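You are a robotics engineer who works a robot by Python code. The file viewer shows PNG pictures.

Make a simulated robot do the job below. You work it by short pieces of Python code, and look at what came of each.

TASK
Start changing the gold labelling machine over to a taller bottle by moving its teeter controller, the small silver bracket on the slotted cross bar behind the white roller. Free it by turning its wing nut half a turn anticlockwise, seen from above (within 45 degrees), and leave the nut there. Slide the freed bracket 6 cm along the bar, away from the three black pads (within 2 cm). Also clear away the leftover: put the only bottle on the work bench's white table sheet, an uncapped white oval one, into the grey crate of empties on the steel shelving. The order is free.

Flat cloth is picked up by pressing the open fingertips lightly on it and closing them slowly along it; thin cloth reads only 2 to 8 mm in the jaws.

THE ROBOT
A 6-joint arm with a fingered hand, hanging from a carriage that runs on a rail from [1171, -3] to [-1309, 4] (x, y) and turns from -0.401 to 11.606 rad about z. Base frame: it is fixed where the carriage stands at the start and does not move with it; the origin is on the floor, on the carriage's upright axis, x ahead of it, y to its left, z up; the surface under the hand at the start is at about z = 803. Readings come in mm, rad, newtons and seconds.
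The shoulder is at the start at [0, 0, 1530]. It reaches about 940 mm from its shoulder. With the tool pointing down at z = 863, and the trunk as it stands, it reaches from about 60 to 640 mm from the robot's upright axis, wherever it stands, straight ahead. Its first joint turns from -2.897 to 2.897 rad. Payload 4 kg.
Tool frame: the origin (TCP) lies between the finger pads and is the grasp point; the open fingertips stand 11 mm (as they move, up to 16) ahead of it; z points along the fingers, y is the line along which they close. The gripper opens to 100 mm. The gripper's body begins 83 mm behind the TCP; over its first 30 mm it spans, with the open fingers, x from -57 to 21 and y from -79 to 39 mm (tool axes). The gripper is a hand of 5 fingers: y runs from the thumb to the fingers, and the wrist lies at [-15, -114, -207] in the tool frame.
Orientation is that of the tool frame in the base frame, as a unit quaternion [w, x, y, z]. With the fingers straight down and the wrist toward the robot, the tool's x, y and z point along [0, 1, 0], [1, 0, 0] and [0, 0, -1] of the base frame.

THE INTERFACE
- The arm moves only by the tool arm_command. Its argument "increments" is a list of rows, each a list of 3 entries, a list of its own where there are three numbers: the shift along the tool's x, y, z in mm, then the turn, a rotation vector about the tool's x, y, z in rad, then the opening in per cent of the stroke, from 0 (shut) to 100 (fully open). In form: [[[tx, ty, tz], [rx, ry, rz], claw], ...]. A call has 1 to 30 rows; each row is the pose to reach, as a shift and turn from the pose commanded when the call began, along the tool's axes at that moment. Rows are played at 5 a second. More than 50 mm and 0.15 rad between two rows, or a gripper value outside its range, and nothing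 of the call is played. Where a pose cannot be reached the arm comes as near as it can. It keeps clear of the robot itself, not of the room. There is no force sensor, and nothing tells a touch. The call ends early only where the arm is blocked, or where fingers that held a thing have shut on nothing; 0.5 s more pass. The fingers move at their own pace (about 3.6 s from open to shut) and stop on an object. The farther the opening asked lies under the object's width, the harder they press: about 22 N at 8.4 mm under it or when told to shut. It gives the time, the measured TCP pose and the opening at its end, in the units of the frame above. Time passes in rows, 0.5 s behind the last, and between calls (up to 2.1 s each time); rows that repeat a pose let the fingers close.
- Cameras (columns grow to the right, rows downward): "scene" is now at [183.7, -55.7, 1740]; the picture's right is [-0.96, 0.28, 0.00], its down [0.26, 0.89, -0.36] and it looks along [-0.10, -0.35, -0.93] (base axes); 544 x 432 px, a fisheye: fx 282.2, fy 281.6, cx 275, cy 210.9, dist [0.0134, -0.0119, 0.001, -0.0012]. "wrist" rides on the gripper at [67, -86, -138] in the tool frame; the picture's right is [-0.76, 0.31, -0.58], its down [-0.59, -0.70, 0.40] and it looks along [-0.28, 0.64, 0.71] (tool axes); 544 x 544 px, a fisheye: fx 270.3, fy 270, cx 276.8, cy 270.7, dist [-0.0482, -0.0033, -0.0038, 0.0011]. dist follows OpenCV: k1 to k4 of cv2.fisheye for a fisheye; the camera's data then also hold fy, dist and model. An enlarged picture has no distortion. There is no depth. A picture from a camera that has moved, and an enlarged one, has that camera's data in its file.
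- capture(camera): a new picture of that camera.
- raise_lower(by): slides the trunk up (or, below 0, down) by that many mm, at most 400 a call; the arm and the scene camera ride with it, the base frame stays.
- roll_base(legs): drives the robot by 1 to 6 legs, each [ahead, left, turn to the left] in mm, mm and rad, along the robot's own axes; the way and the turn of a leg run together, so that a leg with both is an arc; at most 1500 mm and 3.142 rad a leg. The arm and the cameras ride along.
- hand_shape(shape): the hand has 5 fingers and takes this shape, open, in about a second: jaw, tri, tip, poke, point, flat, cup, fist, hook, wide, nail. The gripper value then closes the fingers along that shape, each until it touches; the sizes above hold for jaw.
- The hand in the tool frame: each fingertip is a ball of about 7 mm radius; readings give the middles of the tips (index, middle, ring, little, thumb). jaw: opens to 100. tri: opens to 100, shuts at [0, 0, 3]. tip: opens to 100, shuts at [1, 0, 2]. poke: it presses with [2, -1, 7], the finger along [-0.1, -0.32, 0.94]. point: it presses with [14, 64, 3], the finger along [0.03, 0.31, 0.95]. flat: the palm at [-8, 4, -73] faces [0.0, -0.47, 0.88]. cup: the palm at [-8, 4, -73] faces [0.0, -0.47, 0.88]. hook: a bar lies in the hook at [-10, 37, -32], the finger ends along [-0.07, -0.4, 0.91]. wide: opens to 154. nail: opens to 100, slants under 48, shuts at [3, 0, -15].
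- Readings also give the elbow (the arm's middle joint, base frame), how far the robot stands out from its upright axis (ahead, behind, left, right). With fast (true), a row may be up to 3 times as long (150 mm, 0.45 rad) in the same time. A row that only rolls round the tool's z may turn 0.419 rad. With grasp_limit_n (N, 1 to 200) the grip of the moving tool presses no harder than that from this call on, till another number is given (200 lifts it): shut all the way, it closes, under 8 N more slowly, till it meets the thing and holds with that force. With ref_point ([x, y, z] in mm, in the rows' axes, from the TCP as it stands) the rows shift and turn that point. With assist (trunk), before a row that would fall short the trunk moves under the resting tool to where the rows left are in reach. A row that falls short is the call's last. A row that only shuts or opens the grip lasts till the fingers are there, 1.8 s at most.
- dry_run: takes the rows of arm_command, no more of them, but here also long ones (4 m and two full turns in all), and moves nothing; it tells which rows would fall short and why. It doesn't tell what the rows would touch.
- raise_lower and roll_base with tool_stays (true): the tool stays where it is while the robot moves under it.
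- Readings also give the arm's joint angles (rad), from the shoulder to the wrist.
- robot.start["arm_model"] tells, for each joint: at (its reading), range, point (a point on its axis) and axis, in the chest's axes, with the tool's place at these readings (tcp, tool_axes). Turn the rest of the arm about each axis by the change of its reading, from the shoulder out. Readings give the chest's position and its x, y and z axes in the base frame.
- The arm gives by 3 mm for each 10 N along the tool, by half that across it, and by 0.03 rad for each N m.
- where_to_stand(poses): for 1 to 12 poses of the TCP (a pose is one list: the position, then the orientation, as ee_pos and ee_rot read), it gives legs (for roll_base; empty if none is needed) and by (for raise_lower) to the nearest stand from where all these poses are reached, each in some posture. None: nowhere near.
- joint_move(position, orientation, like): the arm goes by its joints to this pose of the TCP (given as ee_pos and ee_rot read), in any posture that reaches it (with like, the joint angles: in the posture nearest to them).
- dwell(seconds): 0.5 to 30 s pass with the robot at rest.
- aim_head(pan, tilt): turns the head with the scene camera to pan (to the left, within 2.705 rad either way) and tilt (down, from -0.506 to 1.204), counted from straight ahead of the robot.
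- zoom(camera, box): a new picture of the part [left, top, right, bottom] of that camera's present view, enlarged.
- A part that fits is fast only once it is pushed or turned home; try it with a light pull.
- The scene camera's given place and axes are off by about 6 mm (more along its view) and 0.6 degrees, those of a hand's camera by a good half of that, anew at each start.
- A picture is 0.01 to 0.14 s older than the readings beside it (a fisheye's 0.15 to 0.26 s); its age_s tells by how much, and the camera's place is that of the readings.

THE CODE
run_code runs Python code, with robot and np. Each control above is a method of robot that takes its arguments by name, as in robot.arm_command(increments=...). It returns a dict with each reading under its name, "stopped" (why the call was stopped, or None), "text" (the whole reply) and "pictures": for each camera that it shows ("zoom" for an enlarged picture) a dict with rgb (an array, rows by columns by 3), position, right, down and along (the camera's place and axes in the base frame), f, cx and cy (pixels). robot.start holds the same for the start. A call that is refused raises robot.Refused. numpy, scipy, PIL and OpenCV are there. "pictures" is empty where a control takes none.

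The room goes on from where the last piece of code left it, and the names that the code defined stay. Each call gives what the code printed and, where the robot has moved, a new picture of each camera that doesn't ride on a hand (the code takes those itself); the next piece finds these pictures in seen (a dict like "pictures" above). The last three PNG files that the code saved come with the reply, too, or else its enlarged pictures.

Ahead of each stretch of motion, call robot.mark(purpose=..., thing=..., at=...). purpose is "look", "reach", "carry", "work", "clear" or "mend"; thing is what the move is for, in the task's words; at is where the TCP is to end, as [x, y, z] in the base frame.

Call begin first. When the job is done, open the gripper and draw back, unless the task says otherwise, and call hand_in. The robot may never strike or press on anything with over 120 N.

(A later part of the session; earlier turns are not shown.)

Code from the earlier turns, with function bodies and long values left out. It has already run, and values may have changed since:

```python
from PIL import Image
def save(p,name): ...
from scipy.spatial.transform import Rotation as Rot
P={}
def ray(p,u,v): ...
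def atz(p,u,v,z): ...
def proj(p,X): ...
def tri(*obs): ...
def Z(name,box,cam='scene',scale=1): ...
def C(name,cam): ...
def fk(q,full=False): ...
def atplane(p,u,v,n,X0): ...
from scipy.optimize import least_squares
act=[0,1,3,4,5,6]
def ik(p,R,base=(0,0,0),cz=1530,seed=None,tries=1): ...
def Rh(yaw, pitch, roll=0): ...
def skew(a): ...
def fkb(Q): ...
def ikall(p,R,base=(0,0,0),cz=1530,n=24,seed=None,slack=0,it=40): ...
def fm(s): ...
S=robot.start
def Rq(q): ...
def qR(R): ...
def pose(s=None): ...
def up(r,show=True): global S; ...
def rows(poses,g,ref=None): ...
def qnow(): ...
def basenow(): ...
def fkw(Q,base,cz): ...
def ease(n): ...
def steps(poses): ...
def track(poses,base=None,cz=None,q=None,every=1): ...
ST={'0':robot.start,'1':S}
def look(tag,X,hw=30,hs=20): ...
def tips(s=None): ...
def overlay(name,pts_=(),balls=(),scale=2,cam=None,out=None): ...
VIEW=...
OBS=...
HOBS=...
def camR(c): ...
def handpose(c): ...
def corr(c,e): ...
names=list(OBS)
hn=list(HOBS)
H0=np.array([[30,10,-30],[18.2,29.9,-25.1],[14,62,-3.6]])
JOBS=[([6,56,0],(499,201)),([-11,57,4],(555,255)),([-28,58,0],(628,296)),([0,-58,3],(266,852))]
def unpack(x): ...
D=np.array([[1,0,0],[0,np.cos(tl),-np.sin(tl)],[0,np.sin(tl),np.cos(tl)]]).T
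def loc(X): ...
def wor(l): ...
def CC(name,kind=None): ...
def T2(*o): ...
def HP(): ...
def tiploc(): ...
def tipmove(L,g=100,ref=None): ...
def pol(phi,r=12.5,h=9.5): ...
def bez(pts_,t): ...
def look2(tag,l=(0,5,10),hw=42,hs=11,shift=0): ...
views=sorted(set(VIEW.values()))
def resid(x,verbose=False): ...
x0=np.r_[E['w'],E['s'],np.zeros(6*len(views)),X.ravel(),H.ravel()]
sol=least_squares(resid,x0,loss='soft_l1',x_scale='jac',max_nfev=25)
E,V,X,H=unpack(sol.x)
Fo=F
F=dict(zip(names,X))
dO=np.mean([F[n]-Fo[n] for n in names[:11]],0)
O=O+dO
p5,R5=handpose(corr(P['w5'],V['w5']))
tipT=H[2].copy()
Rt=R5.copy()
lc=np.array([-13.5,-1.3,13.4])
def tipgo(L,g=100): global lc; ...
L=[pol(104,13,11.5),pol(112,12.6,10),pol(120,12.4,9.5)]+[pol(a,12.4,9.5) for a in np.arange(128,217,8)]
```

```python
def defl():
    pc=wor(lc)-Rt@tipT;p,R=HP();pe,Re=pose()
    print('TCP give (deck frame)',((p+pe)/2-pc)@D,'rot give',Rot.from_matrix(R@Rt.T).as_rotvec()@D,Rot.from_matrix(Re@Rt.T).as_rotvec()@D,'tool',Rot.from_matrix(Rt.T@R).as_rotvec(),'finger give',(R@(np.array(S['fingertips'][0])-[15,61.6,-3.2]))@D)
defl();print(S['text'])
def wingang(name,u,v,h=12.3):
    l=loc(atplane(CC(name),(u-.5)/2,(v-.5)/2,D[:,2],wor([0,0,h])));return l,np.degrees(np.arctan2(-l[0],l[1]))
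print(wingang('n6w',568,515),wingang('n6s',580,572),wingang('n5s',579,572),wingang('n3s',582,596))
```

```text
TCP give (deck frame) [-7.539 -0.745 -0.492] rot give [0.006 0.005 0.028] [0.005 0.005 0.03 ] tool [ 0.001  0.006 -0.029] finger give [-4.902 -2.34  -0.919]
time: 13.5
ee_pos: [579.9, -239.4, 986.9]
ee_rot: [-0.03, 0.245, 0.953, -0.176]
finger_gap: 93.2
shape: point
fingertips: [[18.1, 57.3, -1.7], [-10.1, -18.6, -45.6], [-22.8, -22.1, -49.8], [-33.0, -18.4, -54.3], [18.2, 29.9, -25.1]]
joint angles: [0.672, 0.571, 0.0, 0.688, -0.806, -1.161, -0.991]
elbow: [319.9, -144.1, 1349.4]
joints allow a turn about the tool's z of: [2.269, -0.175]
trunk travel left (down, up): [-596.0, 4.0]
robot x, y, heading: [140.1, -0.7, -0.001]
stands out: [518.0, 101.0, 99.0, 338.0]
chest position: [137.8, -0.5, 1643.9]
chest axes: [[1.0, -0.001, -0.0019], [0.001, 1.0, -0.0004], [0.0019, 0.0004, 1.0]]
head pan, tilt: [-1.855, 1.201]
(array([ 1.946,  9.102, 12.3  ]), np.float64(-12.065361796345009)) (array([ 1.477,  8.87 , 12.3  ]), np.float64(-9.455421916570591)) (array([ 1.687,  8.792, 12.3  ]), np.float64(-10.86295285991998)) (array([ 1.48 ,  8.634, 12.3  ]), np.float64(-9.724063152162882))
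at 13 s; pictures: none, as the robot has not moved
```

```python
u=proj(P['w6'],wor([0,3,8]));Z('k6',[u[0]-22,u[1]-22,u[0]+22,u[1]+22],'wrist',scale=2)
ims=[]
for nm in ['n3s','n5s','n6s']:
    u=proj(CC(nm),wor([0,3,8]));im=Image.fromarray(P[nm]['rgb']).resize((540,720),Image.BICUBIC,box=(u[0]-30,u[1]-40,u[0]+30,u[1]+40));ims.append(np.array(im))
Image.fromarray(np.hstack(ims)).save('cmp.png')
# joint-space view of the give
qc=ikall(wor(lc)-Rt@tipT,Rt,(139.3,-0.4,0),1643.6,seed=qnow())[0][0];print(qc,qnow()-qc)
q5c=ikall(p5,Rt,(139.3,-0.4,0),1643.6,seed=qnow())[0][0];print('unloaded',np.array(ST['5']['joint angles'])[act]-q5c)
p,R,J,JP=fkb(qnow()[None]);r_=R[0]@tipT
Jt=J[0,:3]+np.cross(J[0,3:].T/200,r_).T;print('torque per N (-x)',-Jt[0]/1000)
```

```text
[ 0.666  0.562  0.701 -0.782 -1.146 -0.984] [ 0.006  0.009 -0.013 -0.024 -0.015 -0.007]
unloaded [-0.003  0.001  0.     0.007  0.    -0.004]
torque per N (-x) [ 0.18  -0.527 -0.298 -0.049 -0.265 -0.029]
at 13 s; pictures: k6.png, cmp.png
```

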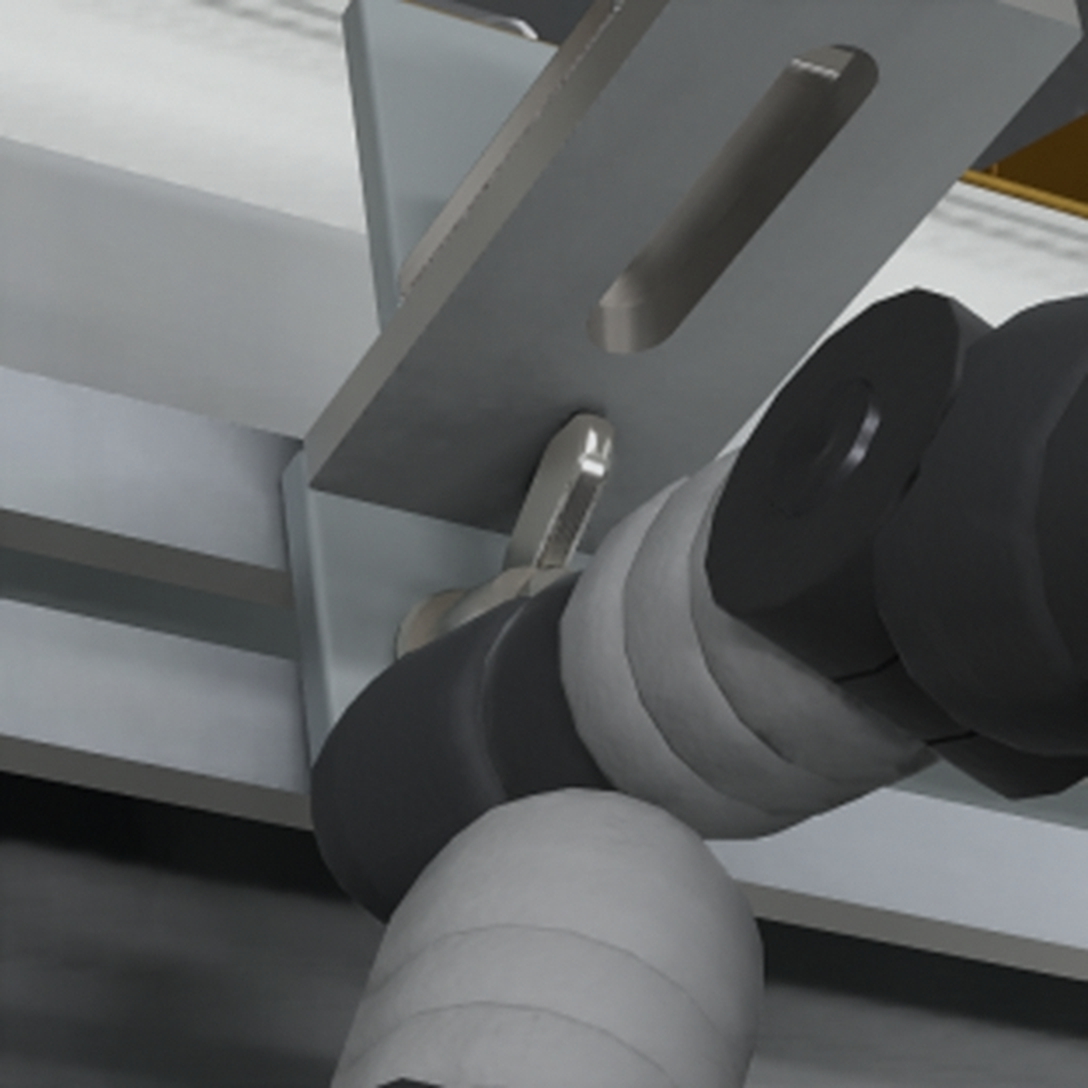

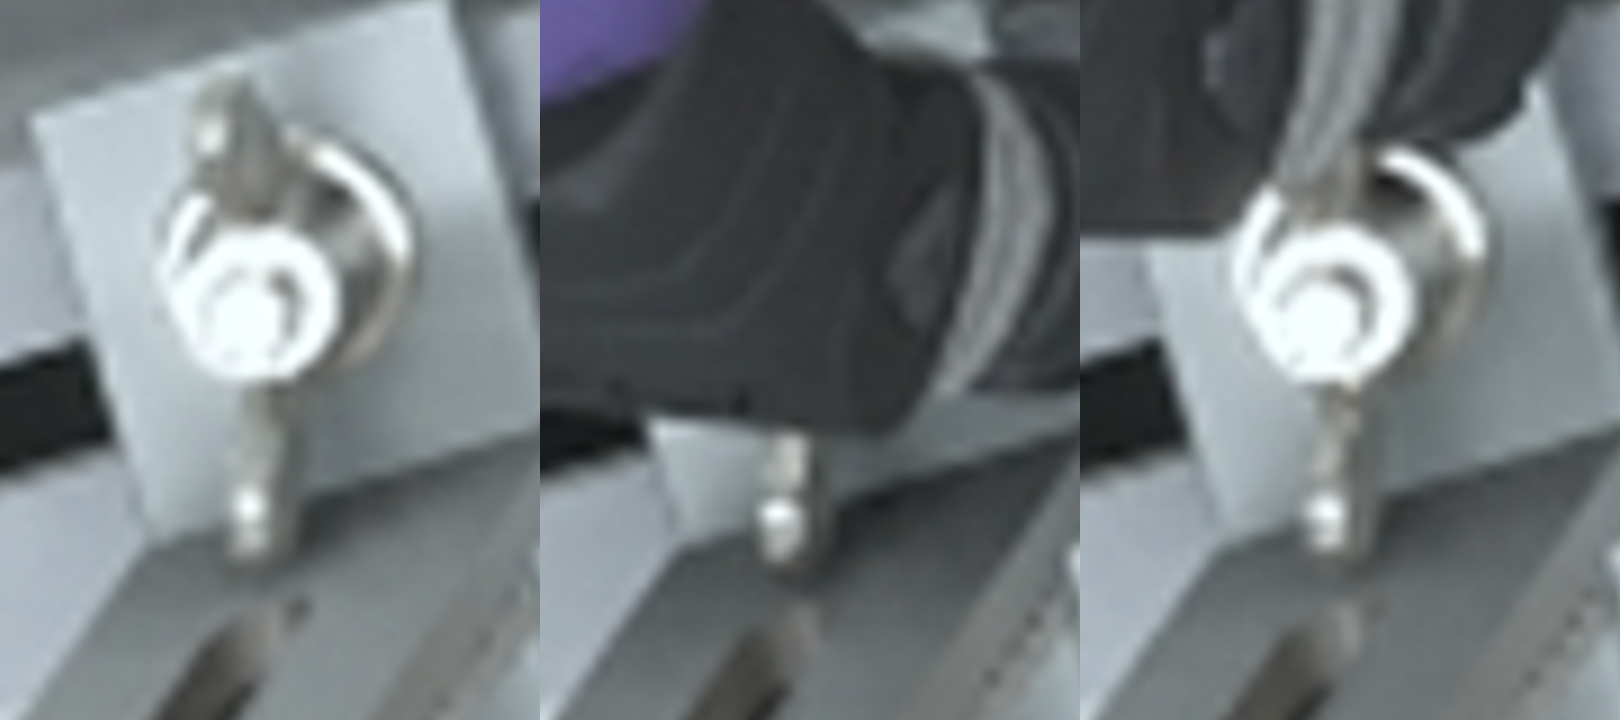

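```python
a=lc.copy();b_=np.array([17,-6.5,10.3])
tipgo([a+(b_-a)*t for t in np.arange(1,7)/6]);defl();look2('7')
```

```text
None 15.1 [0.642, 0.588, 0.0, 0.656, -0.738, -1.127, -1.007] [13.8, 61.8, -3.2] cmd [17.  -6.5 10.3] ee [18.599 -8.112 11.091] cam [17.438 -7.166 10.255]
TCP give (deck frame) [ 0.84  -0.971  0.847] rot give [-0.001  0.    -0.001] [-0.004 -0.001 -0.001] tool [ 0.001 -0.     0.001] finger give [ 1.134 -0.404 -0.174]
at 15 s; pictures: scene, n7w_o.png, n7s_o.png
```

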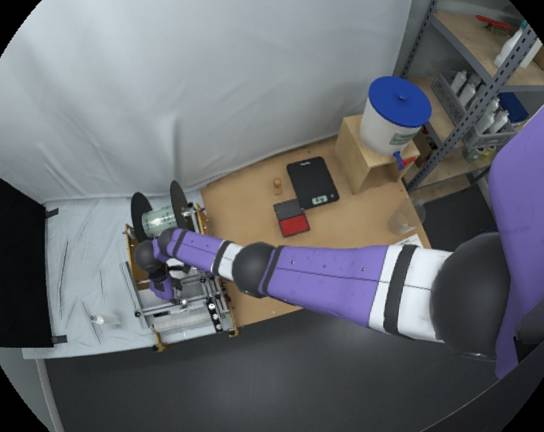

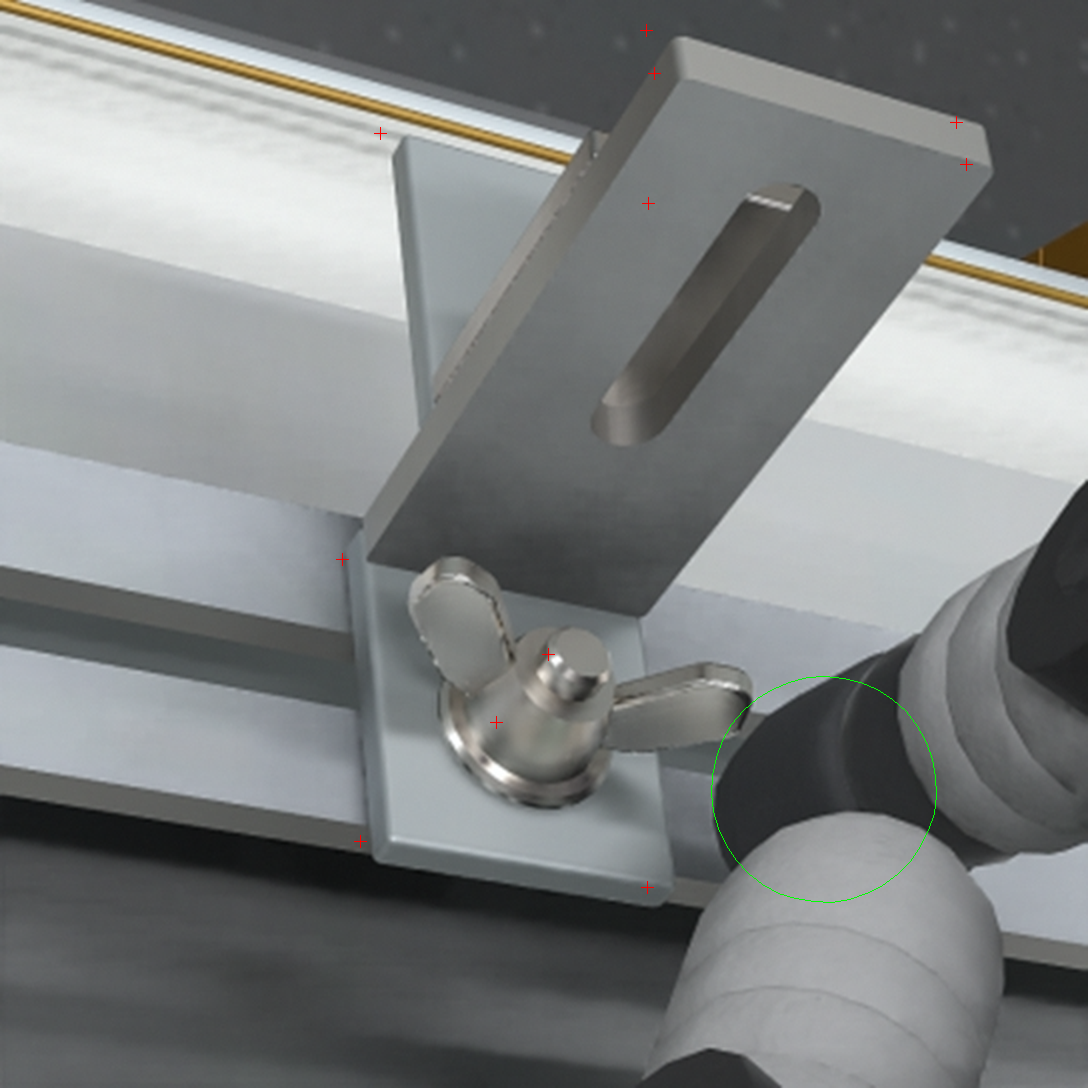

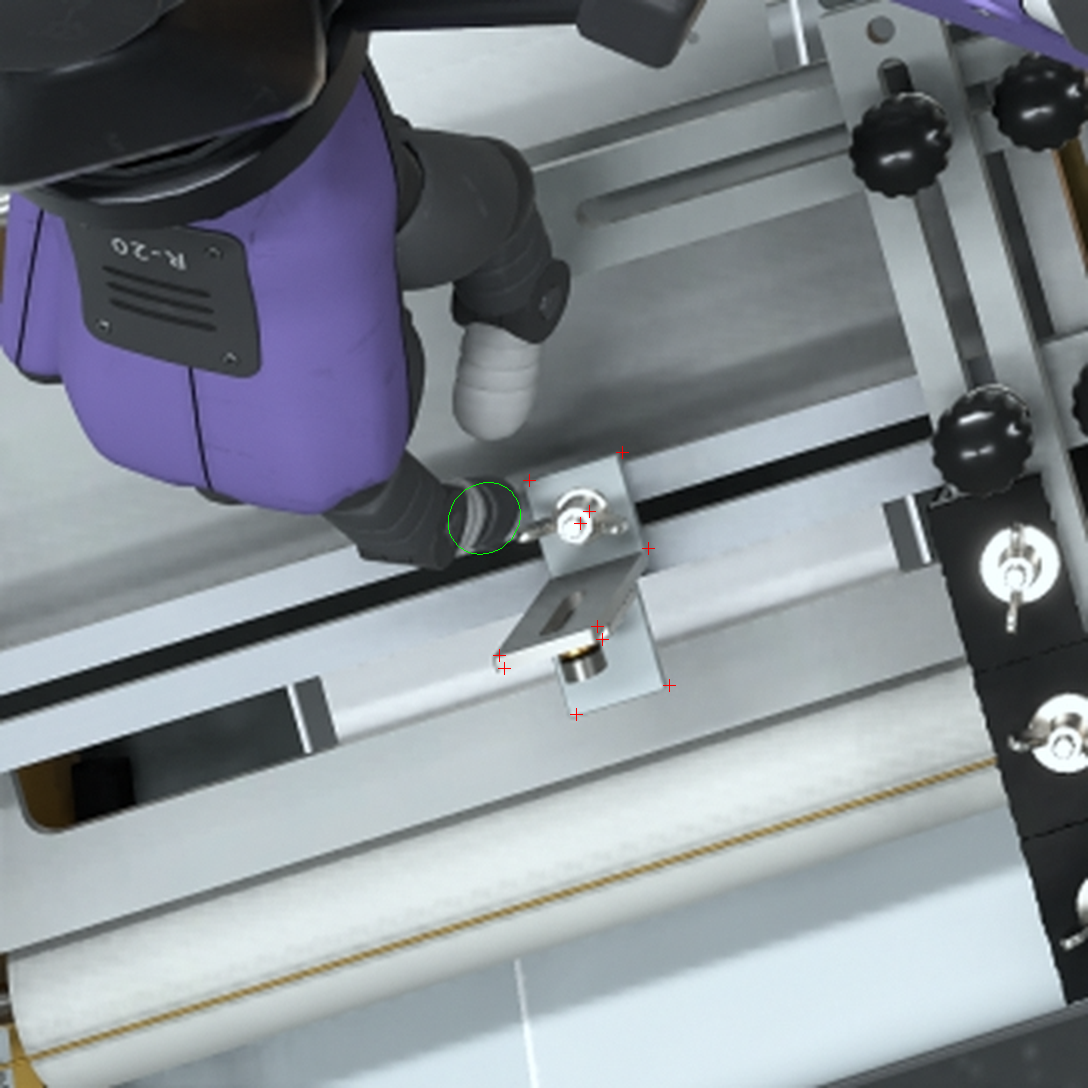

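```python
O0=O.copy()
l=loc(atplane(CC('n7s'),(574-.5)/2,(524-.5)/2,D[:,2],wor([0,0,9.2])));print('stud',l)
a=loc(atplane(CC('n7w'),455/2,568/2,D[:,2],wor([0,0,12.4])));b_=loc(atplane(CC('n7w'),722/2,671/2,D[:,2],wor([0,0,12.4])));d=b_-a
print(a,b_,'wing',np.degrees(np.arctan2(-d[0],d[1]))%360)
sh=np.array([l[0]+.3,0,0]);off=np.array([-0.5,0.5,0])
L=[np.array([14,-8.8,9.8]),np.array([11,-9.2,9.5])]+[pol(a,12.3,9.5)+sh+off for a in np.linspace(228,286,9)]
tipgo(L);defl();look2('8')
```

```text
stud [ 0.904 -0.277  9.2  ]
[-7.645  2.481 12.4  ] [ 9.952 -1.258 12.4  ] wing 258.00369521744767
None 17.9 [0.635, 0.553, 0.0, 0.702, -0.749, -1.133, -0.986] [13.8, 61.8, -3.2] cmd [12.527  3.89   9.5  ] ee [14.327  1.834  9.123] cam [12.294  4.215  8.94 ]
TCP give (deck frame) [ 0.519 -0.67  -0.043] rot give [-0.001  0.001 -0.003] [-0.003 -0.003 -0.001] tool [0.001 0.    0.003] finger give [ 1.133 -0.407 -0.175]
at 18 s; pictures: scene, n8w_o.png, n8s_o.png
```

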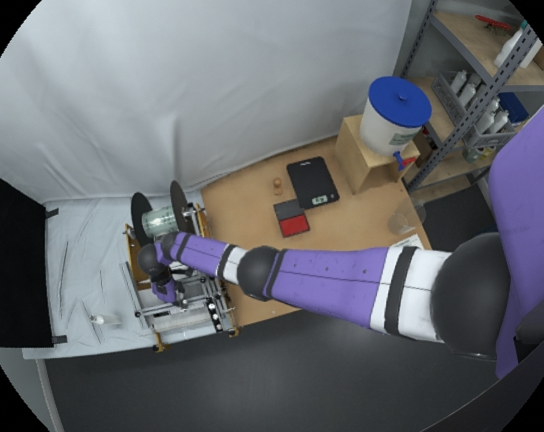

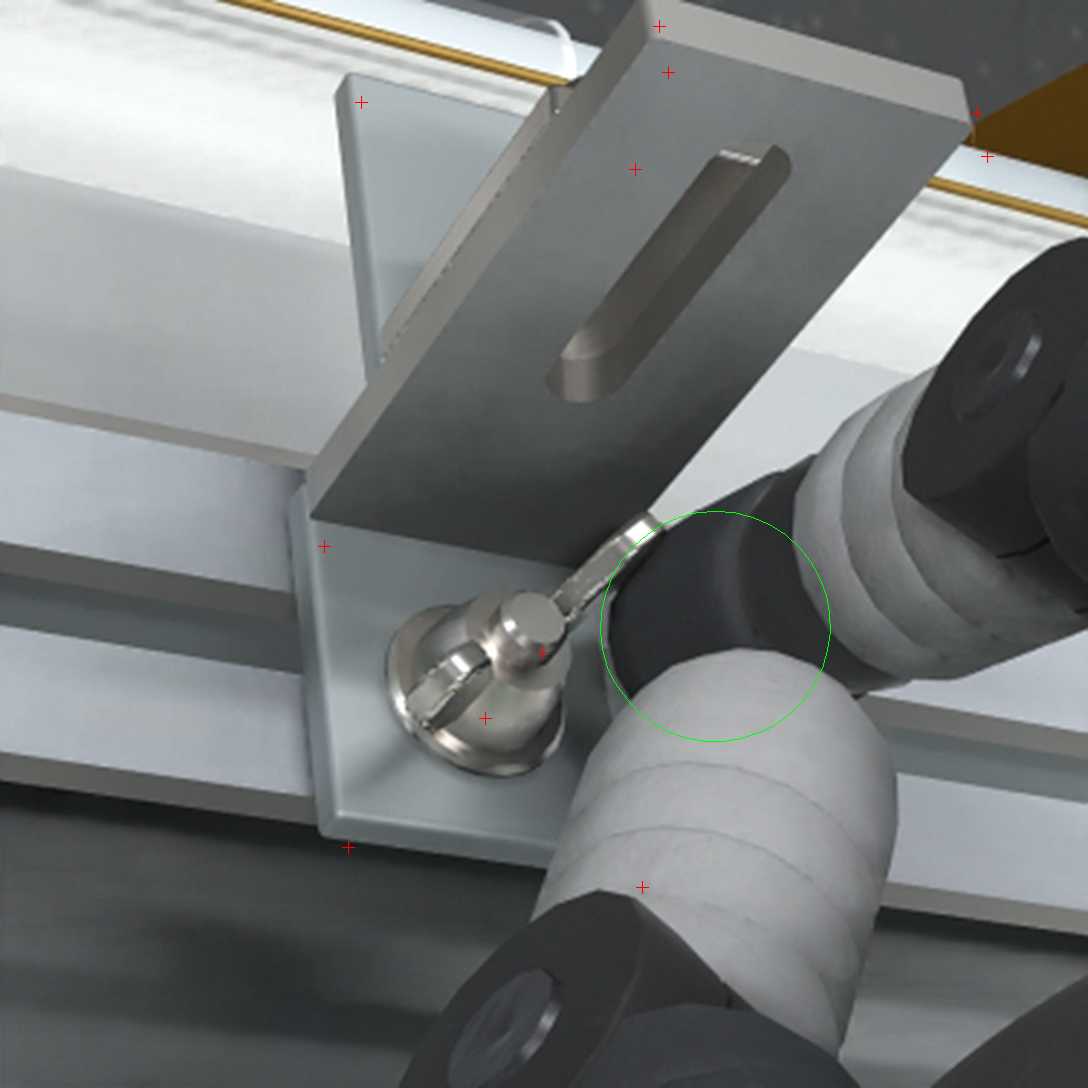

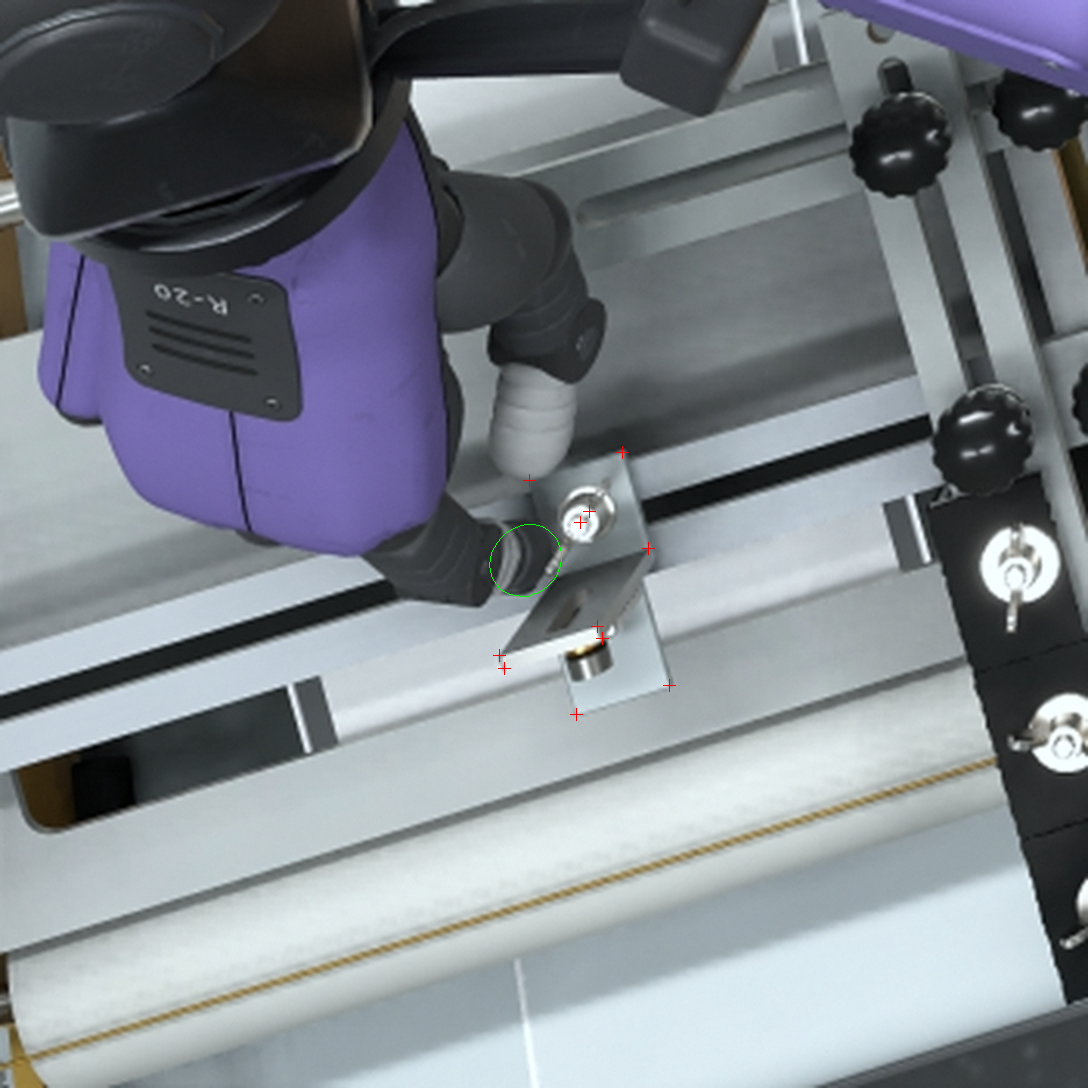

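```python
def wing2(nm,a,b,h=12.4):
    a,b=[loc(atplane(CC(nm),(u-.5)/2,(v-.5)/2,D[:,2],wor([0,0,h]))) for u,v in (a,b)];d=b-a
    return np.degrees(np.arctan2(-d[0],d[1]))%360,np.linalg.norm(d)
print(wing2('n8w',(462,662),(643,527)))
off=np.array([-0.5,0.8,0])
L=[[14,0.5,15],[11,-1.5,22.5],[2,-2,26],[-8,0,25],[-13.5,2,19],[-14,2,13],pol(92,12.8,10)+off]+[pol(a,12.4,9.5)+off for a in np.linspace(100,129,5)]
robot.mark(purpose='work',thing='wing nut of the teeter controller',at=(wor(L[-1])-Rt@tipT).round().tolist())
tipgo(L);defl();look2('9')
```

```text
(np.float64(311.48921491266276), np.float64(17.999226630778313))
None 20.9 [0.688, 0.506, 0.0, 0.794, -0.853, -1.178, -0.932] [14.3, 62.9, -3.8] cmd [-10.137  -7.004   9.5  ] ee [-9.338 -6.627 10.241] cam [-11.455  -6.657  10.34 ]
TCP give (deck frame) [-0.4   -0.094  0.882] rot give [-0.001 -0.     0.003] [-0.001  0.002 -0.   ] tool [ 0.001 -0.001 -0.003] finger give [1.313 0.779 0.459]
at 21 s; pictures: scene, n9w_o.png, n9s_o.png
```

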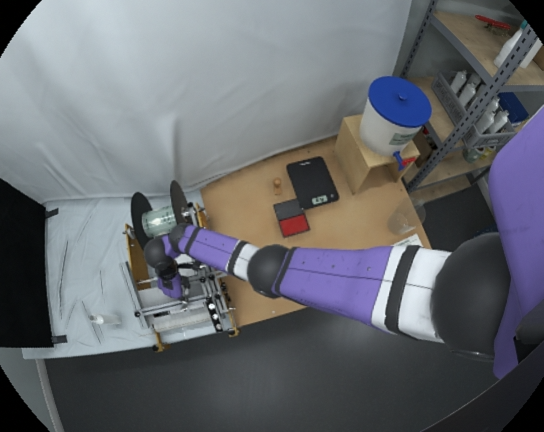

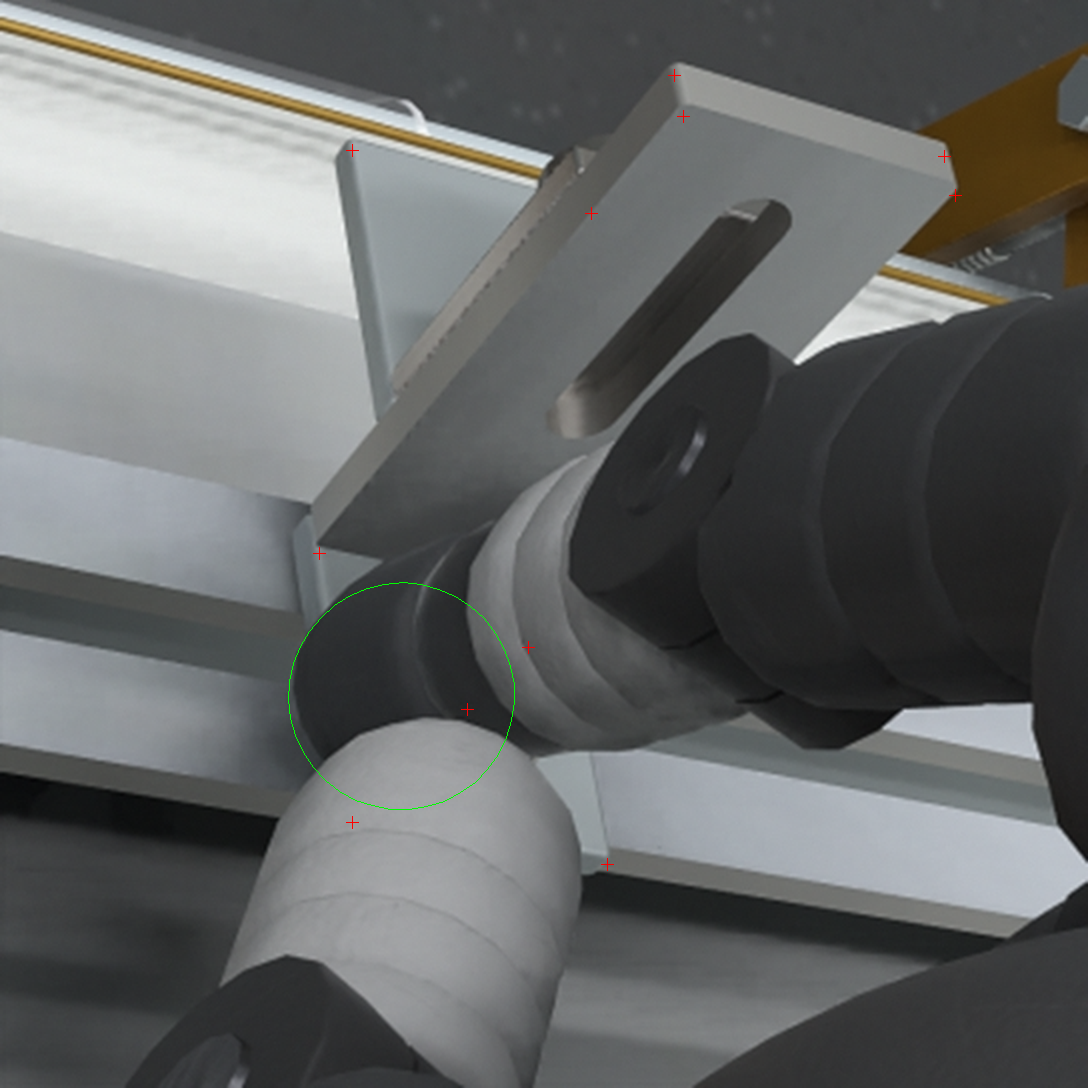

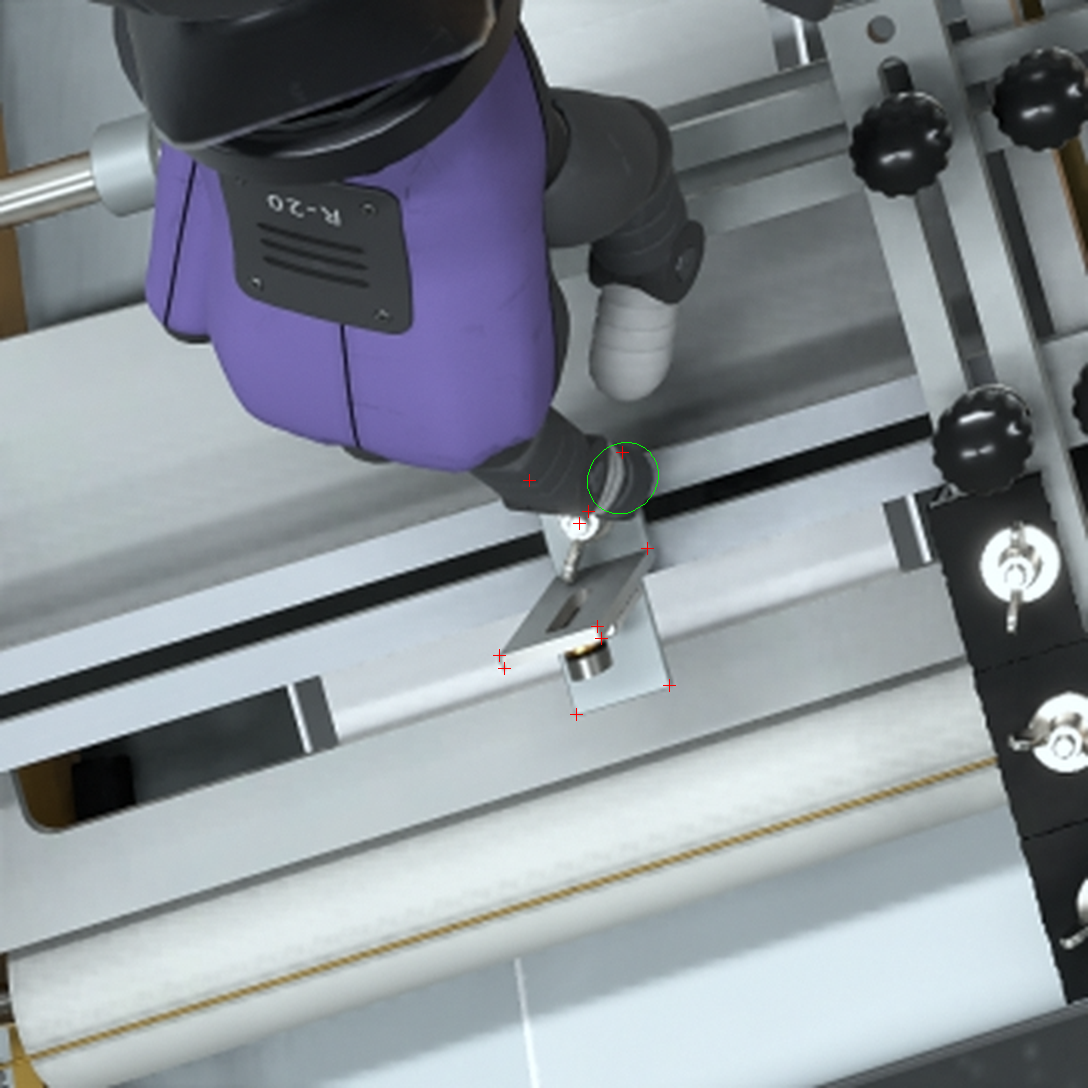

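```python
print(wingang('n9s',569,573))
track([(wor([x,12.6,9.5])-Rt@tipT,Rt) for x in [-20,0,20,35,46]])
tipgo([pol(a,12.4,9.5)+off for a in [135,140]])
look2('10')
```

```text
(array([ 3.561,  8.429, 12.3  ]), np.float64(-22.900957976537878))
0 [ 560. -218.  979.] [([0.68, 0.44, 0.88, -0.88, -1.19, -0.89], 0.58, 73)]
1 [ 580. -218.  979.] [([0.64, 0.5, 0.78, -0.8, -1.16, -0.94], 0.66, 64)]
2 [ 600. -218.  979.] [([0.61, 0.56, 0.67, -0.72, -1.11, -1.0], 0.64, 53)]
3 [ 615. -218.  979.] [([0.59, 0.62, 0.57, -0.65, -1.07, -1.05], 0.53, 42)]
4 [ 626. -218.  979.] [([0.57, 0.68, 0.46, -0.59, -1.03, -1.09], 0.42, 31)]
None 21.8 [0.689, 0.515, 0.0, 0.784, -0.848, -1.176, -0.939] [12.5, 60.6, -2.9] cmd [-8.471 -8.699  9.5  ] ee [ -7.918 -11.998   8.49 ] cam [-8.995 -9.507  8.891]
at 22 s; pictures: scene, n10w_o.png, n10s_o.png
```

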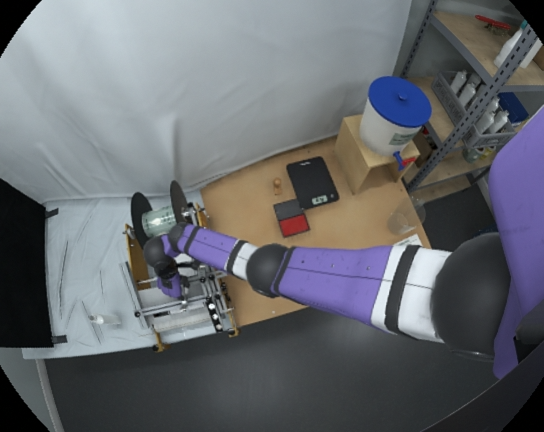

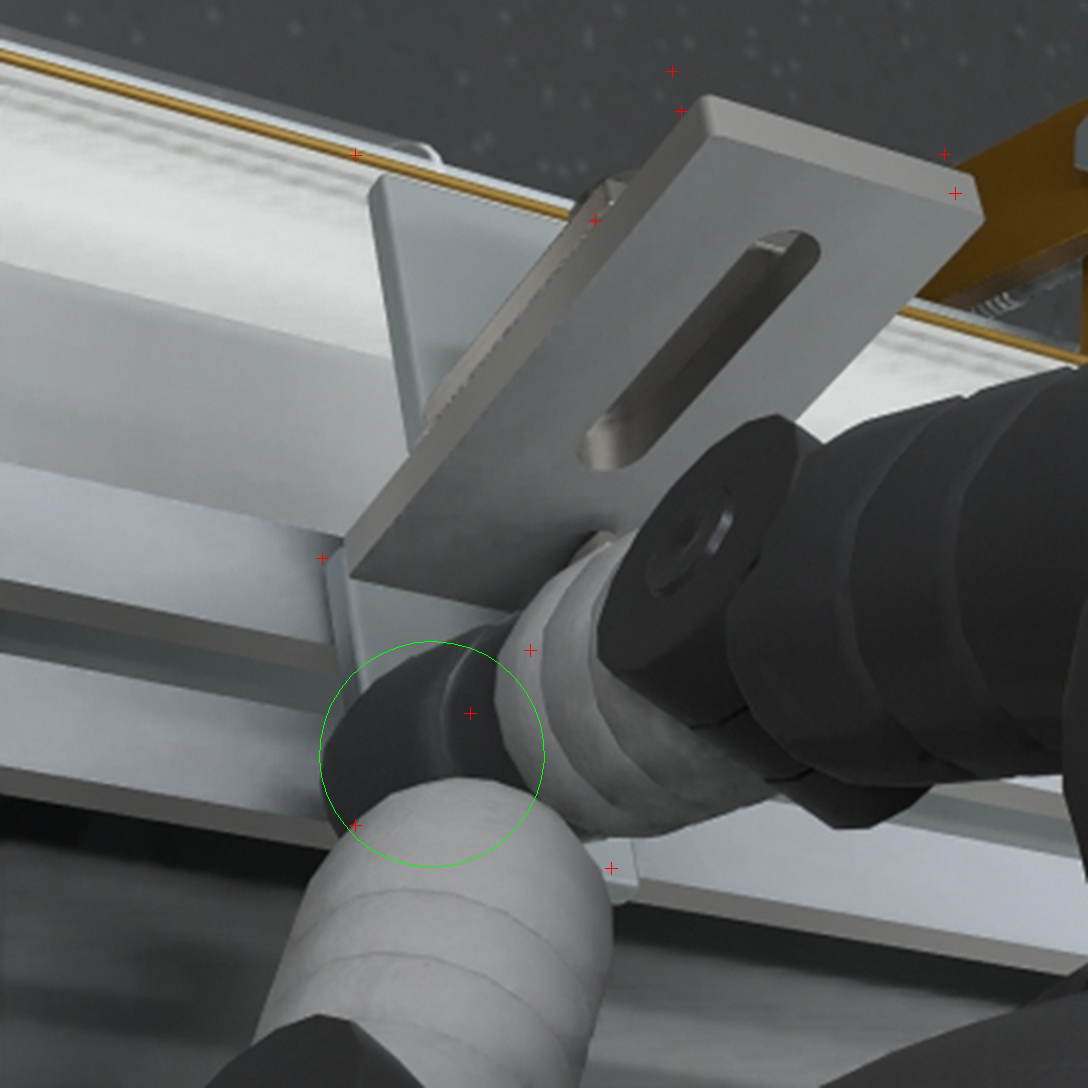

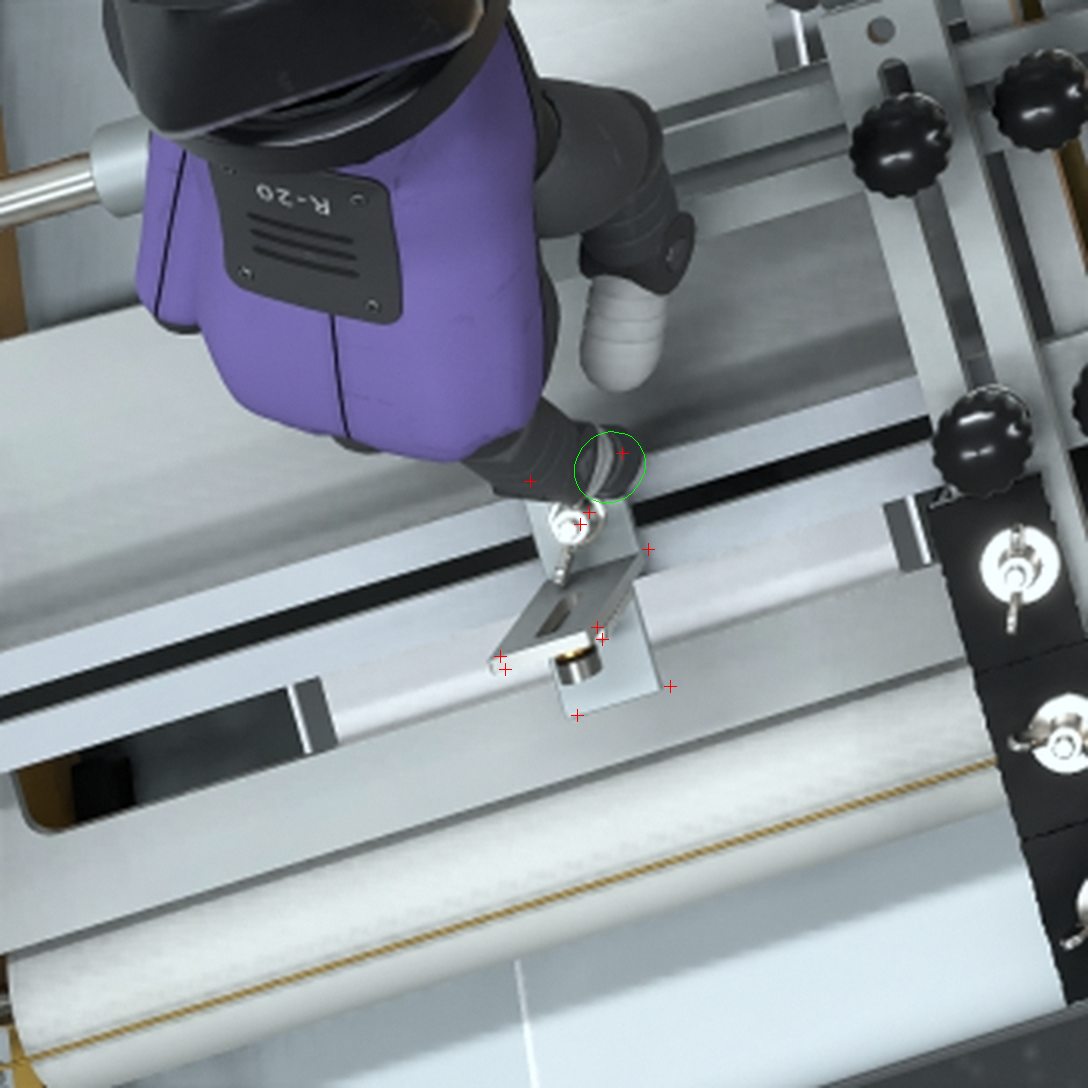

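```python
robot.mark(purpose='work',thing='teeter controller (silver bracket)',at=(wor([44,13.2,9.5])-Rt@tipT).round().tolist())
L=[[-13,-7,9.8],[-18,0,10],[-19.5,8,10],[-18.5,12.8,9.8],[-15.5,13.2,9.5]]+[[x,13.2,9.5] for x in [-12,-7,-1,6,13,20,27,33,38,42,44]]
tipgo(L);defl();look2('11',l=(55,5,10),shift=60)
```

```text
None 25.3 [0.569, 0.677, 0.0, 0.466, -0.593, -1.031, -1.094] [13.6, 63.3, -4.0] cmd [44.  13.2  9.5] ee [45.688 13.15   9.517] cam [44.311 12.722  6.901]
TCP give (deck frame) [ 0.344 -0.691 -1.259] rot give [-0.    -0.001 -0.   ] [-0.001  0.002 -0.   ] tool [-0.    -0.001  0.   ] finger give [2.141 0.778 0.548]
at 25 s; pictures: scene, n11w_o.png, n11s_o.png
```

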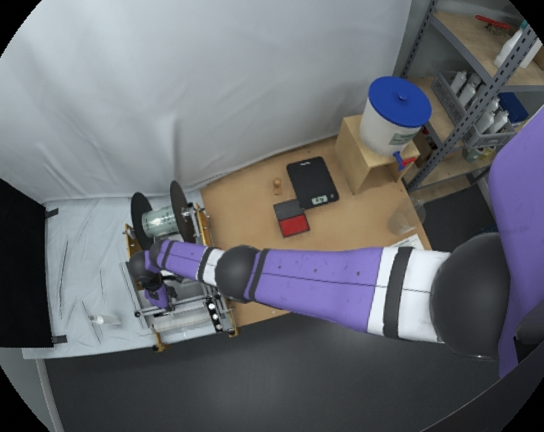

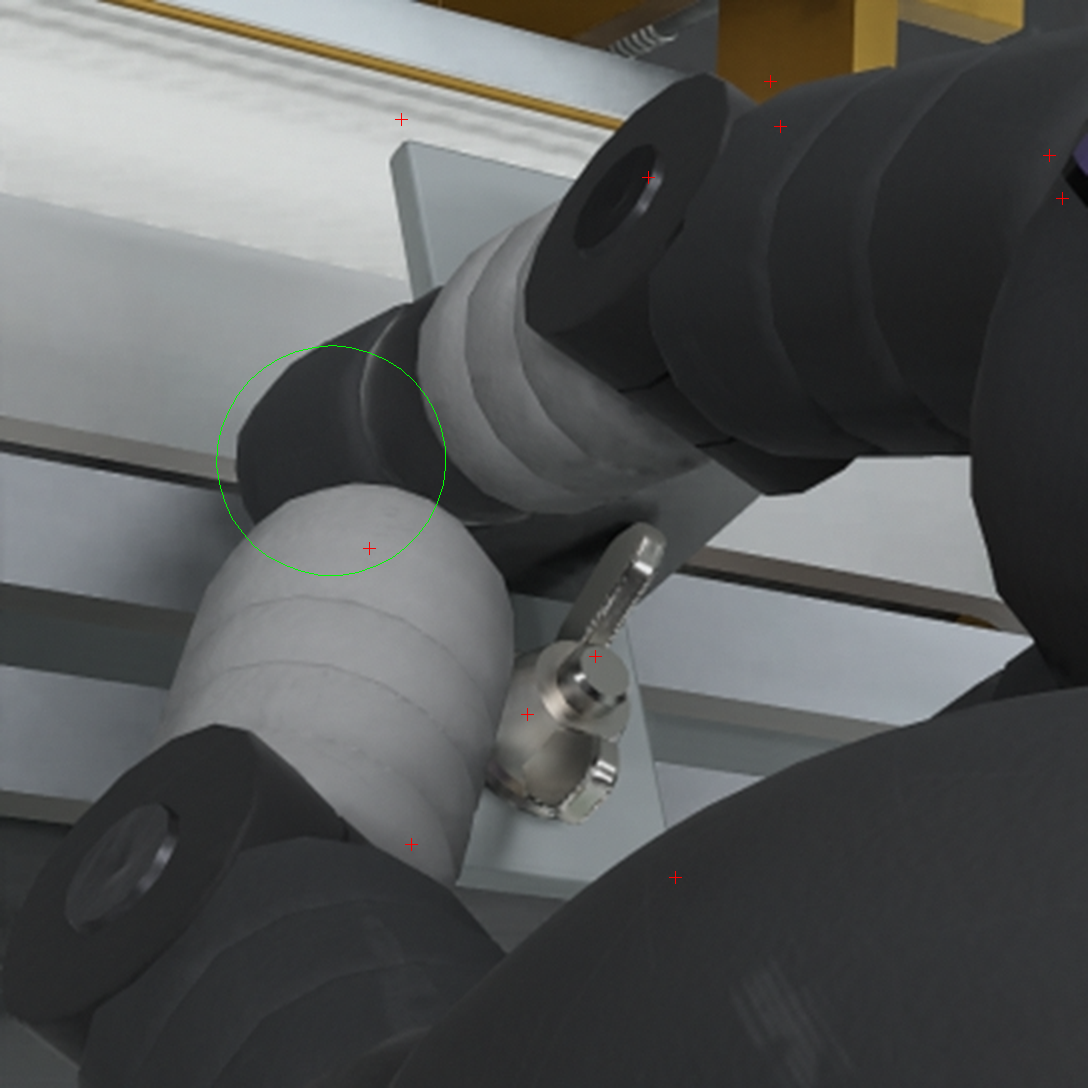

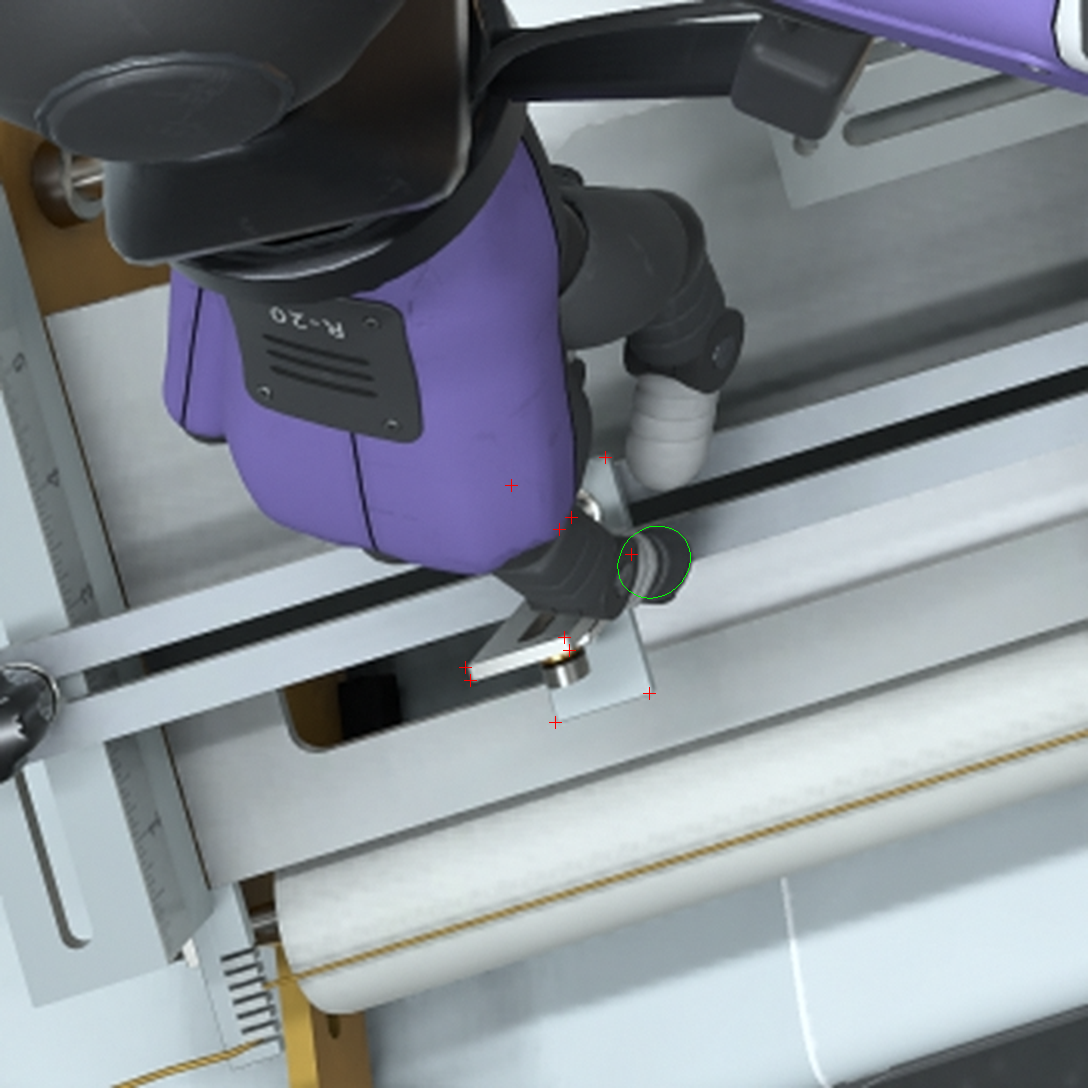

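```python
print('nut',wing2('n11w',(603,773),(645,562)),'bracket',loc(atplane(CC('n11s'),(651-.5)/2,(692-.5)/2,D[:,2],F['tong-x']))-loc(F['tong-x']))
Z('c4',[425,55,535,165],scale=2)
u=proj(P['s11'],[945,-178,900]);Z('b2',[u[0]-28,u[1]-28,u[0]+28,u[1]+28],scale=2)
Z('b3',[0,190,170,360],scale=2)
```

```text
nut (np.float64(337.5818806409077), np.float64(16.774024462564864)) bracket [59.609 -0.163  0.   ]
at 25 s; pictures: c4.png, b2.png, b3.png
```

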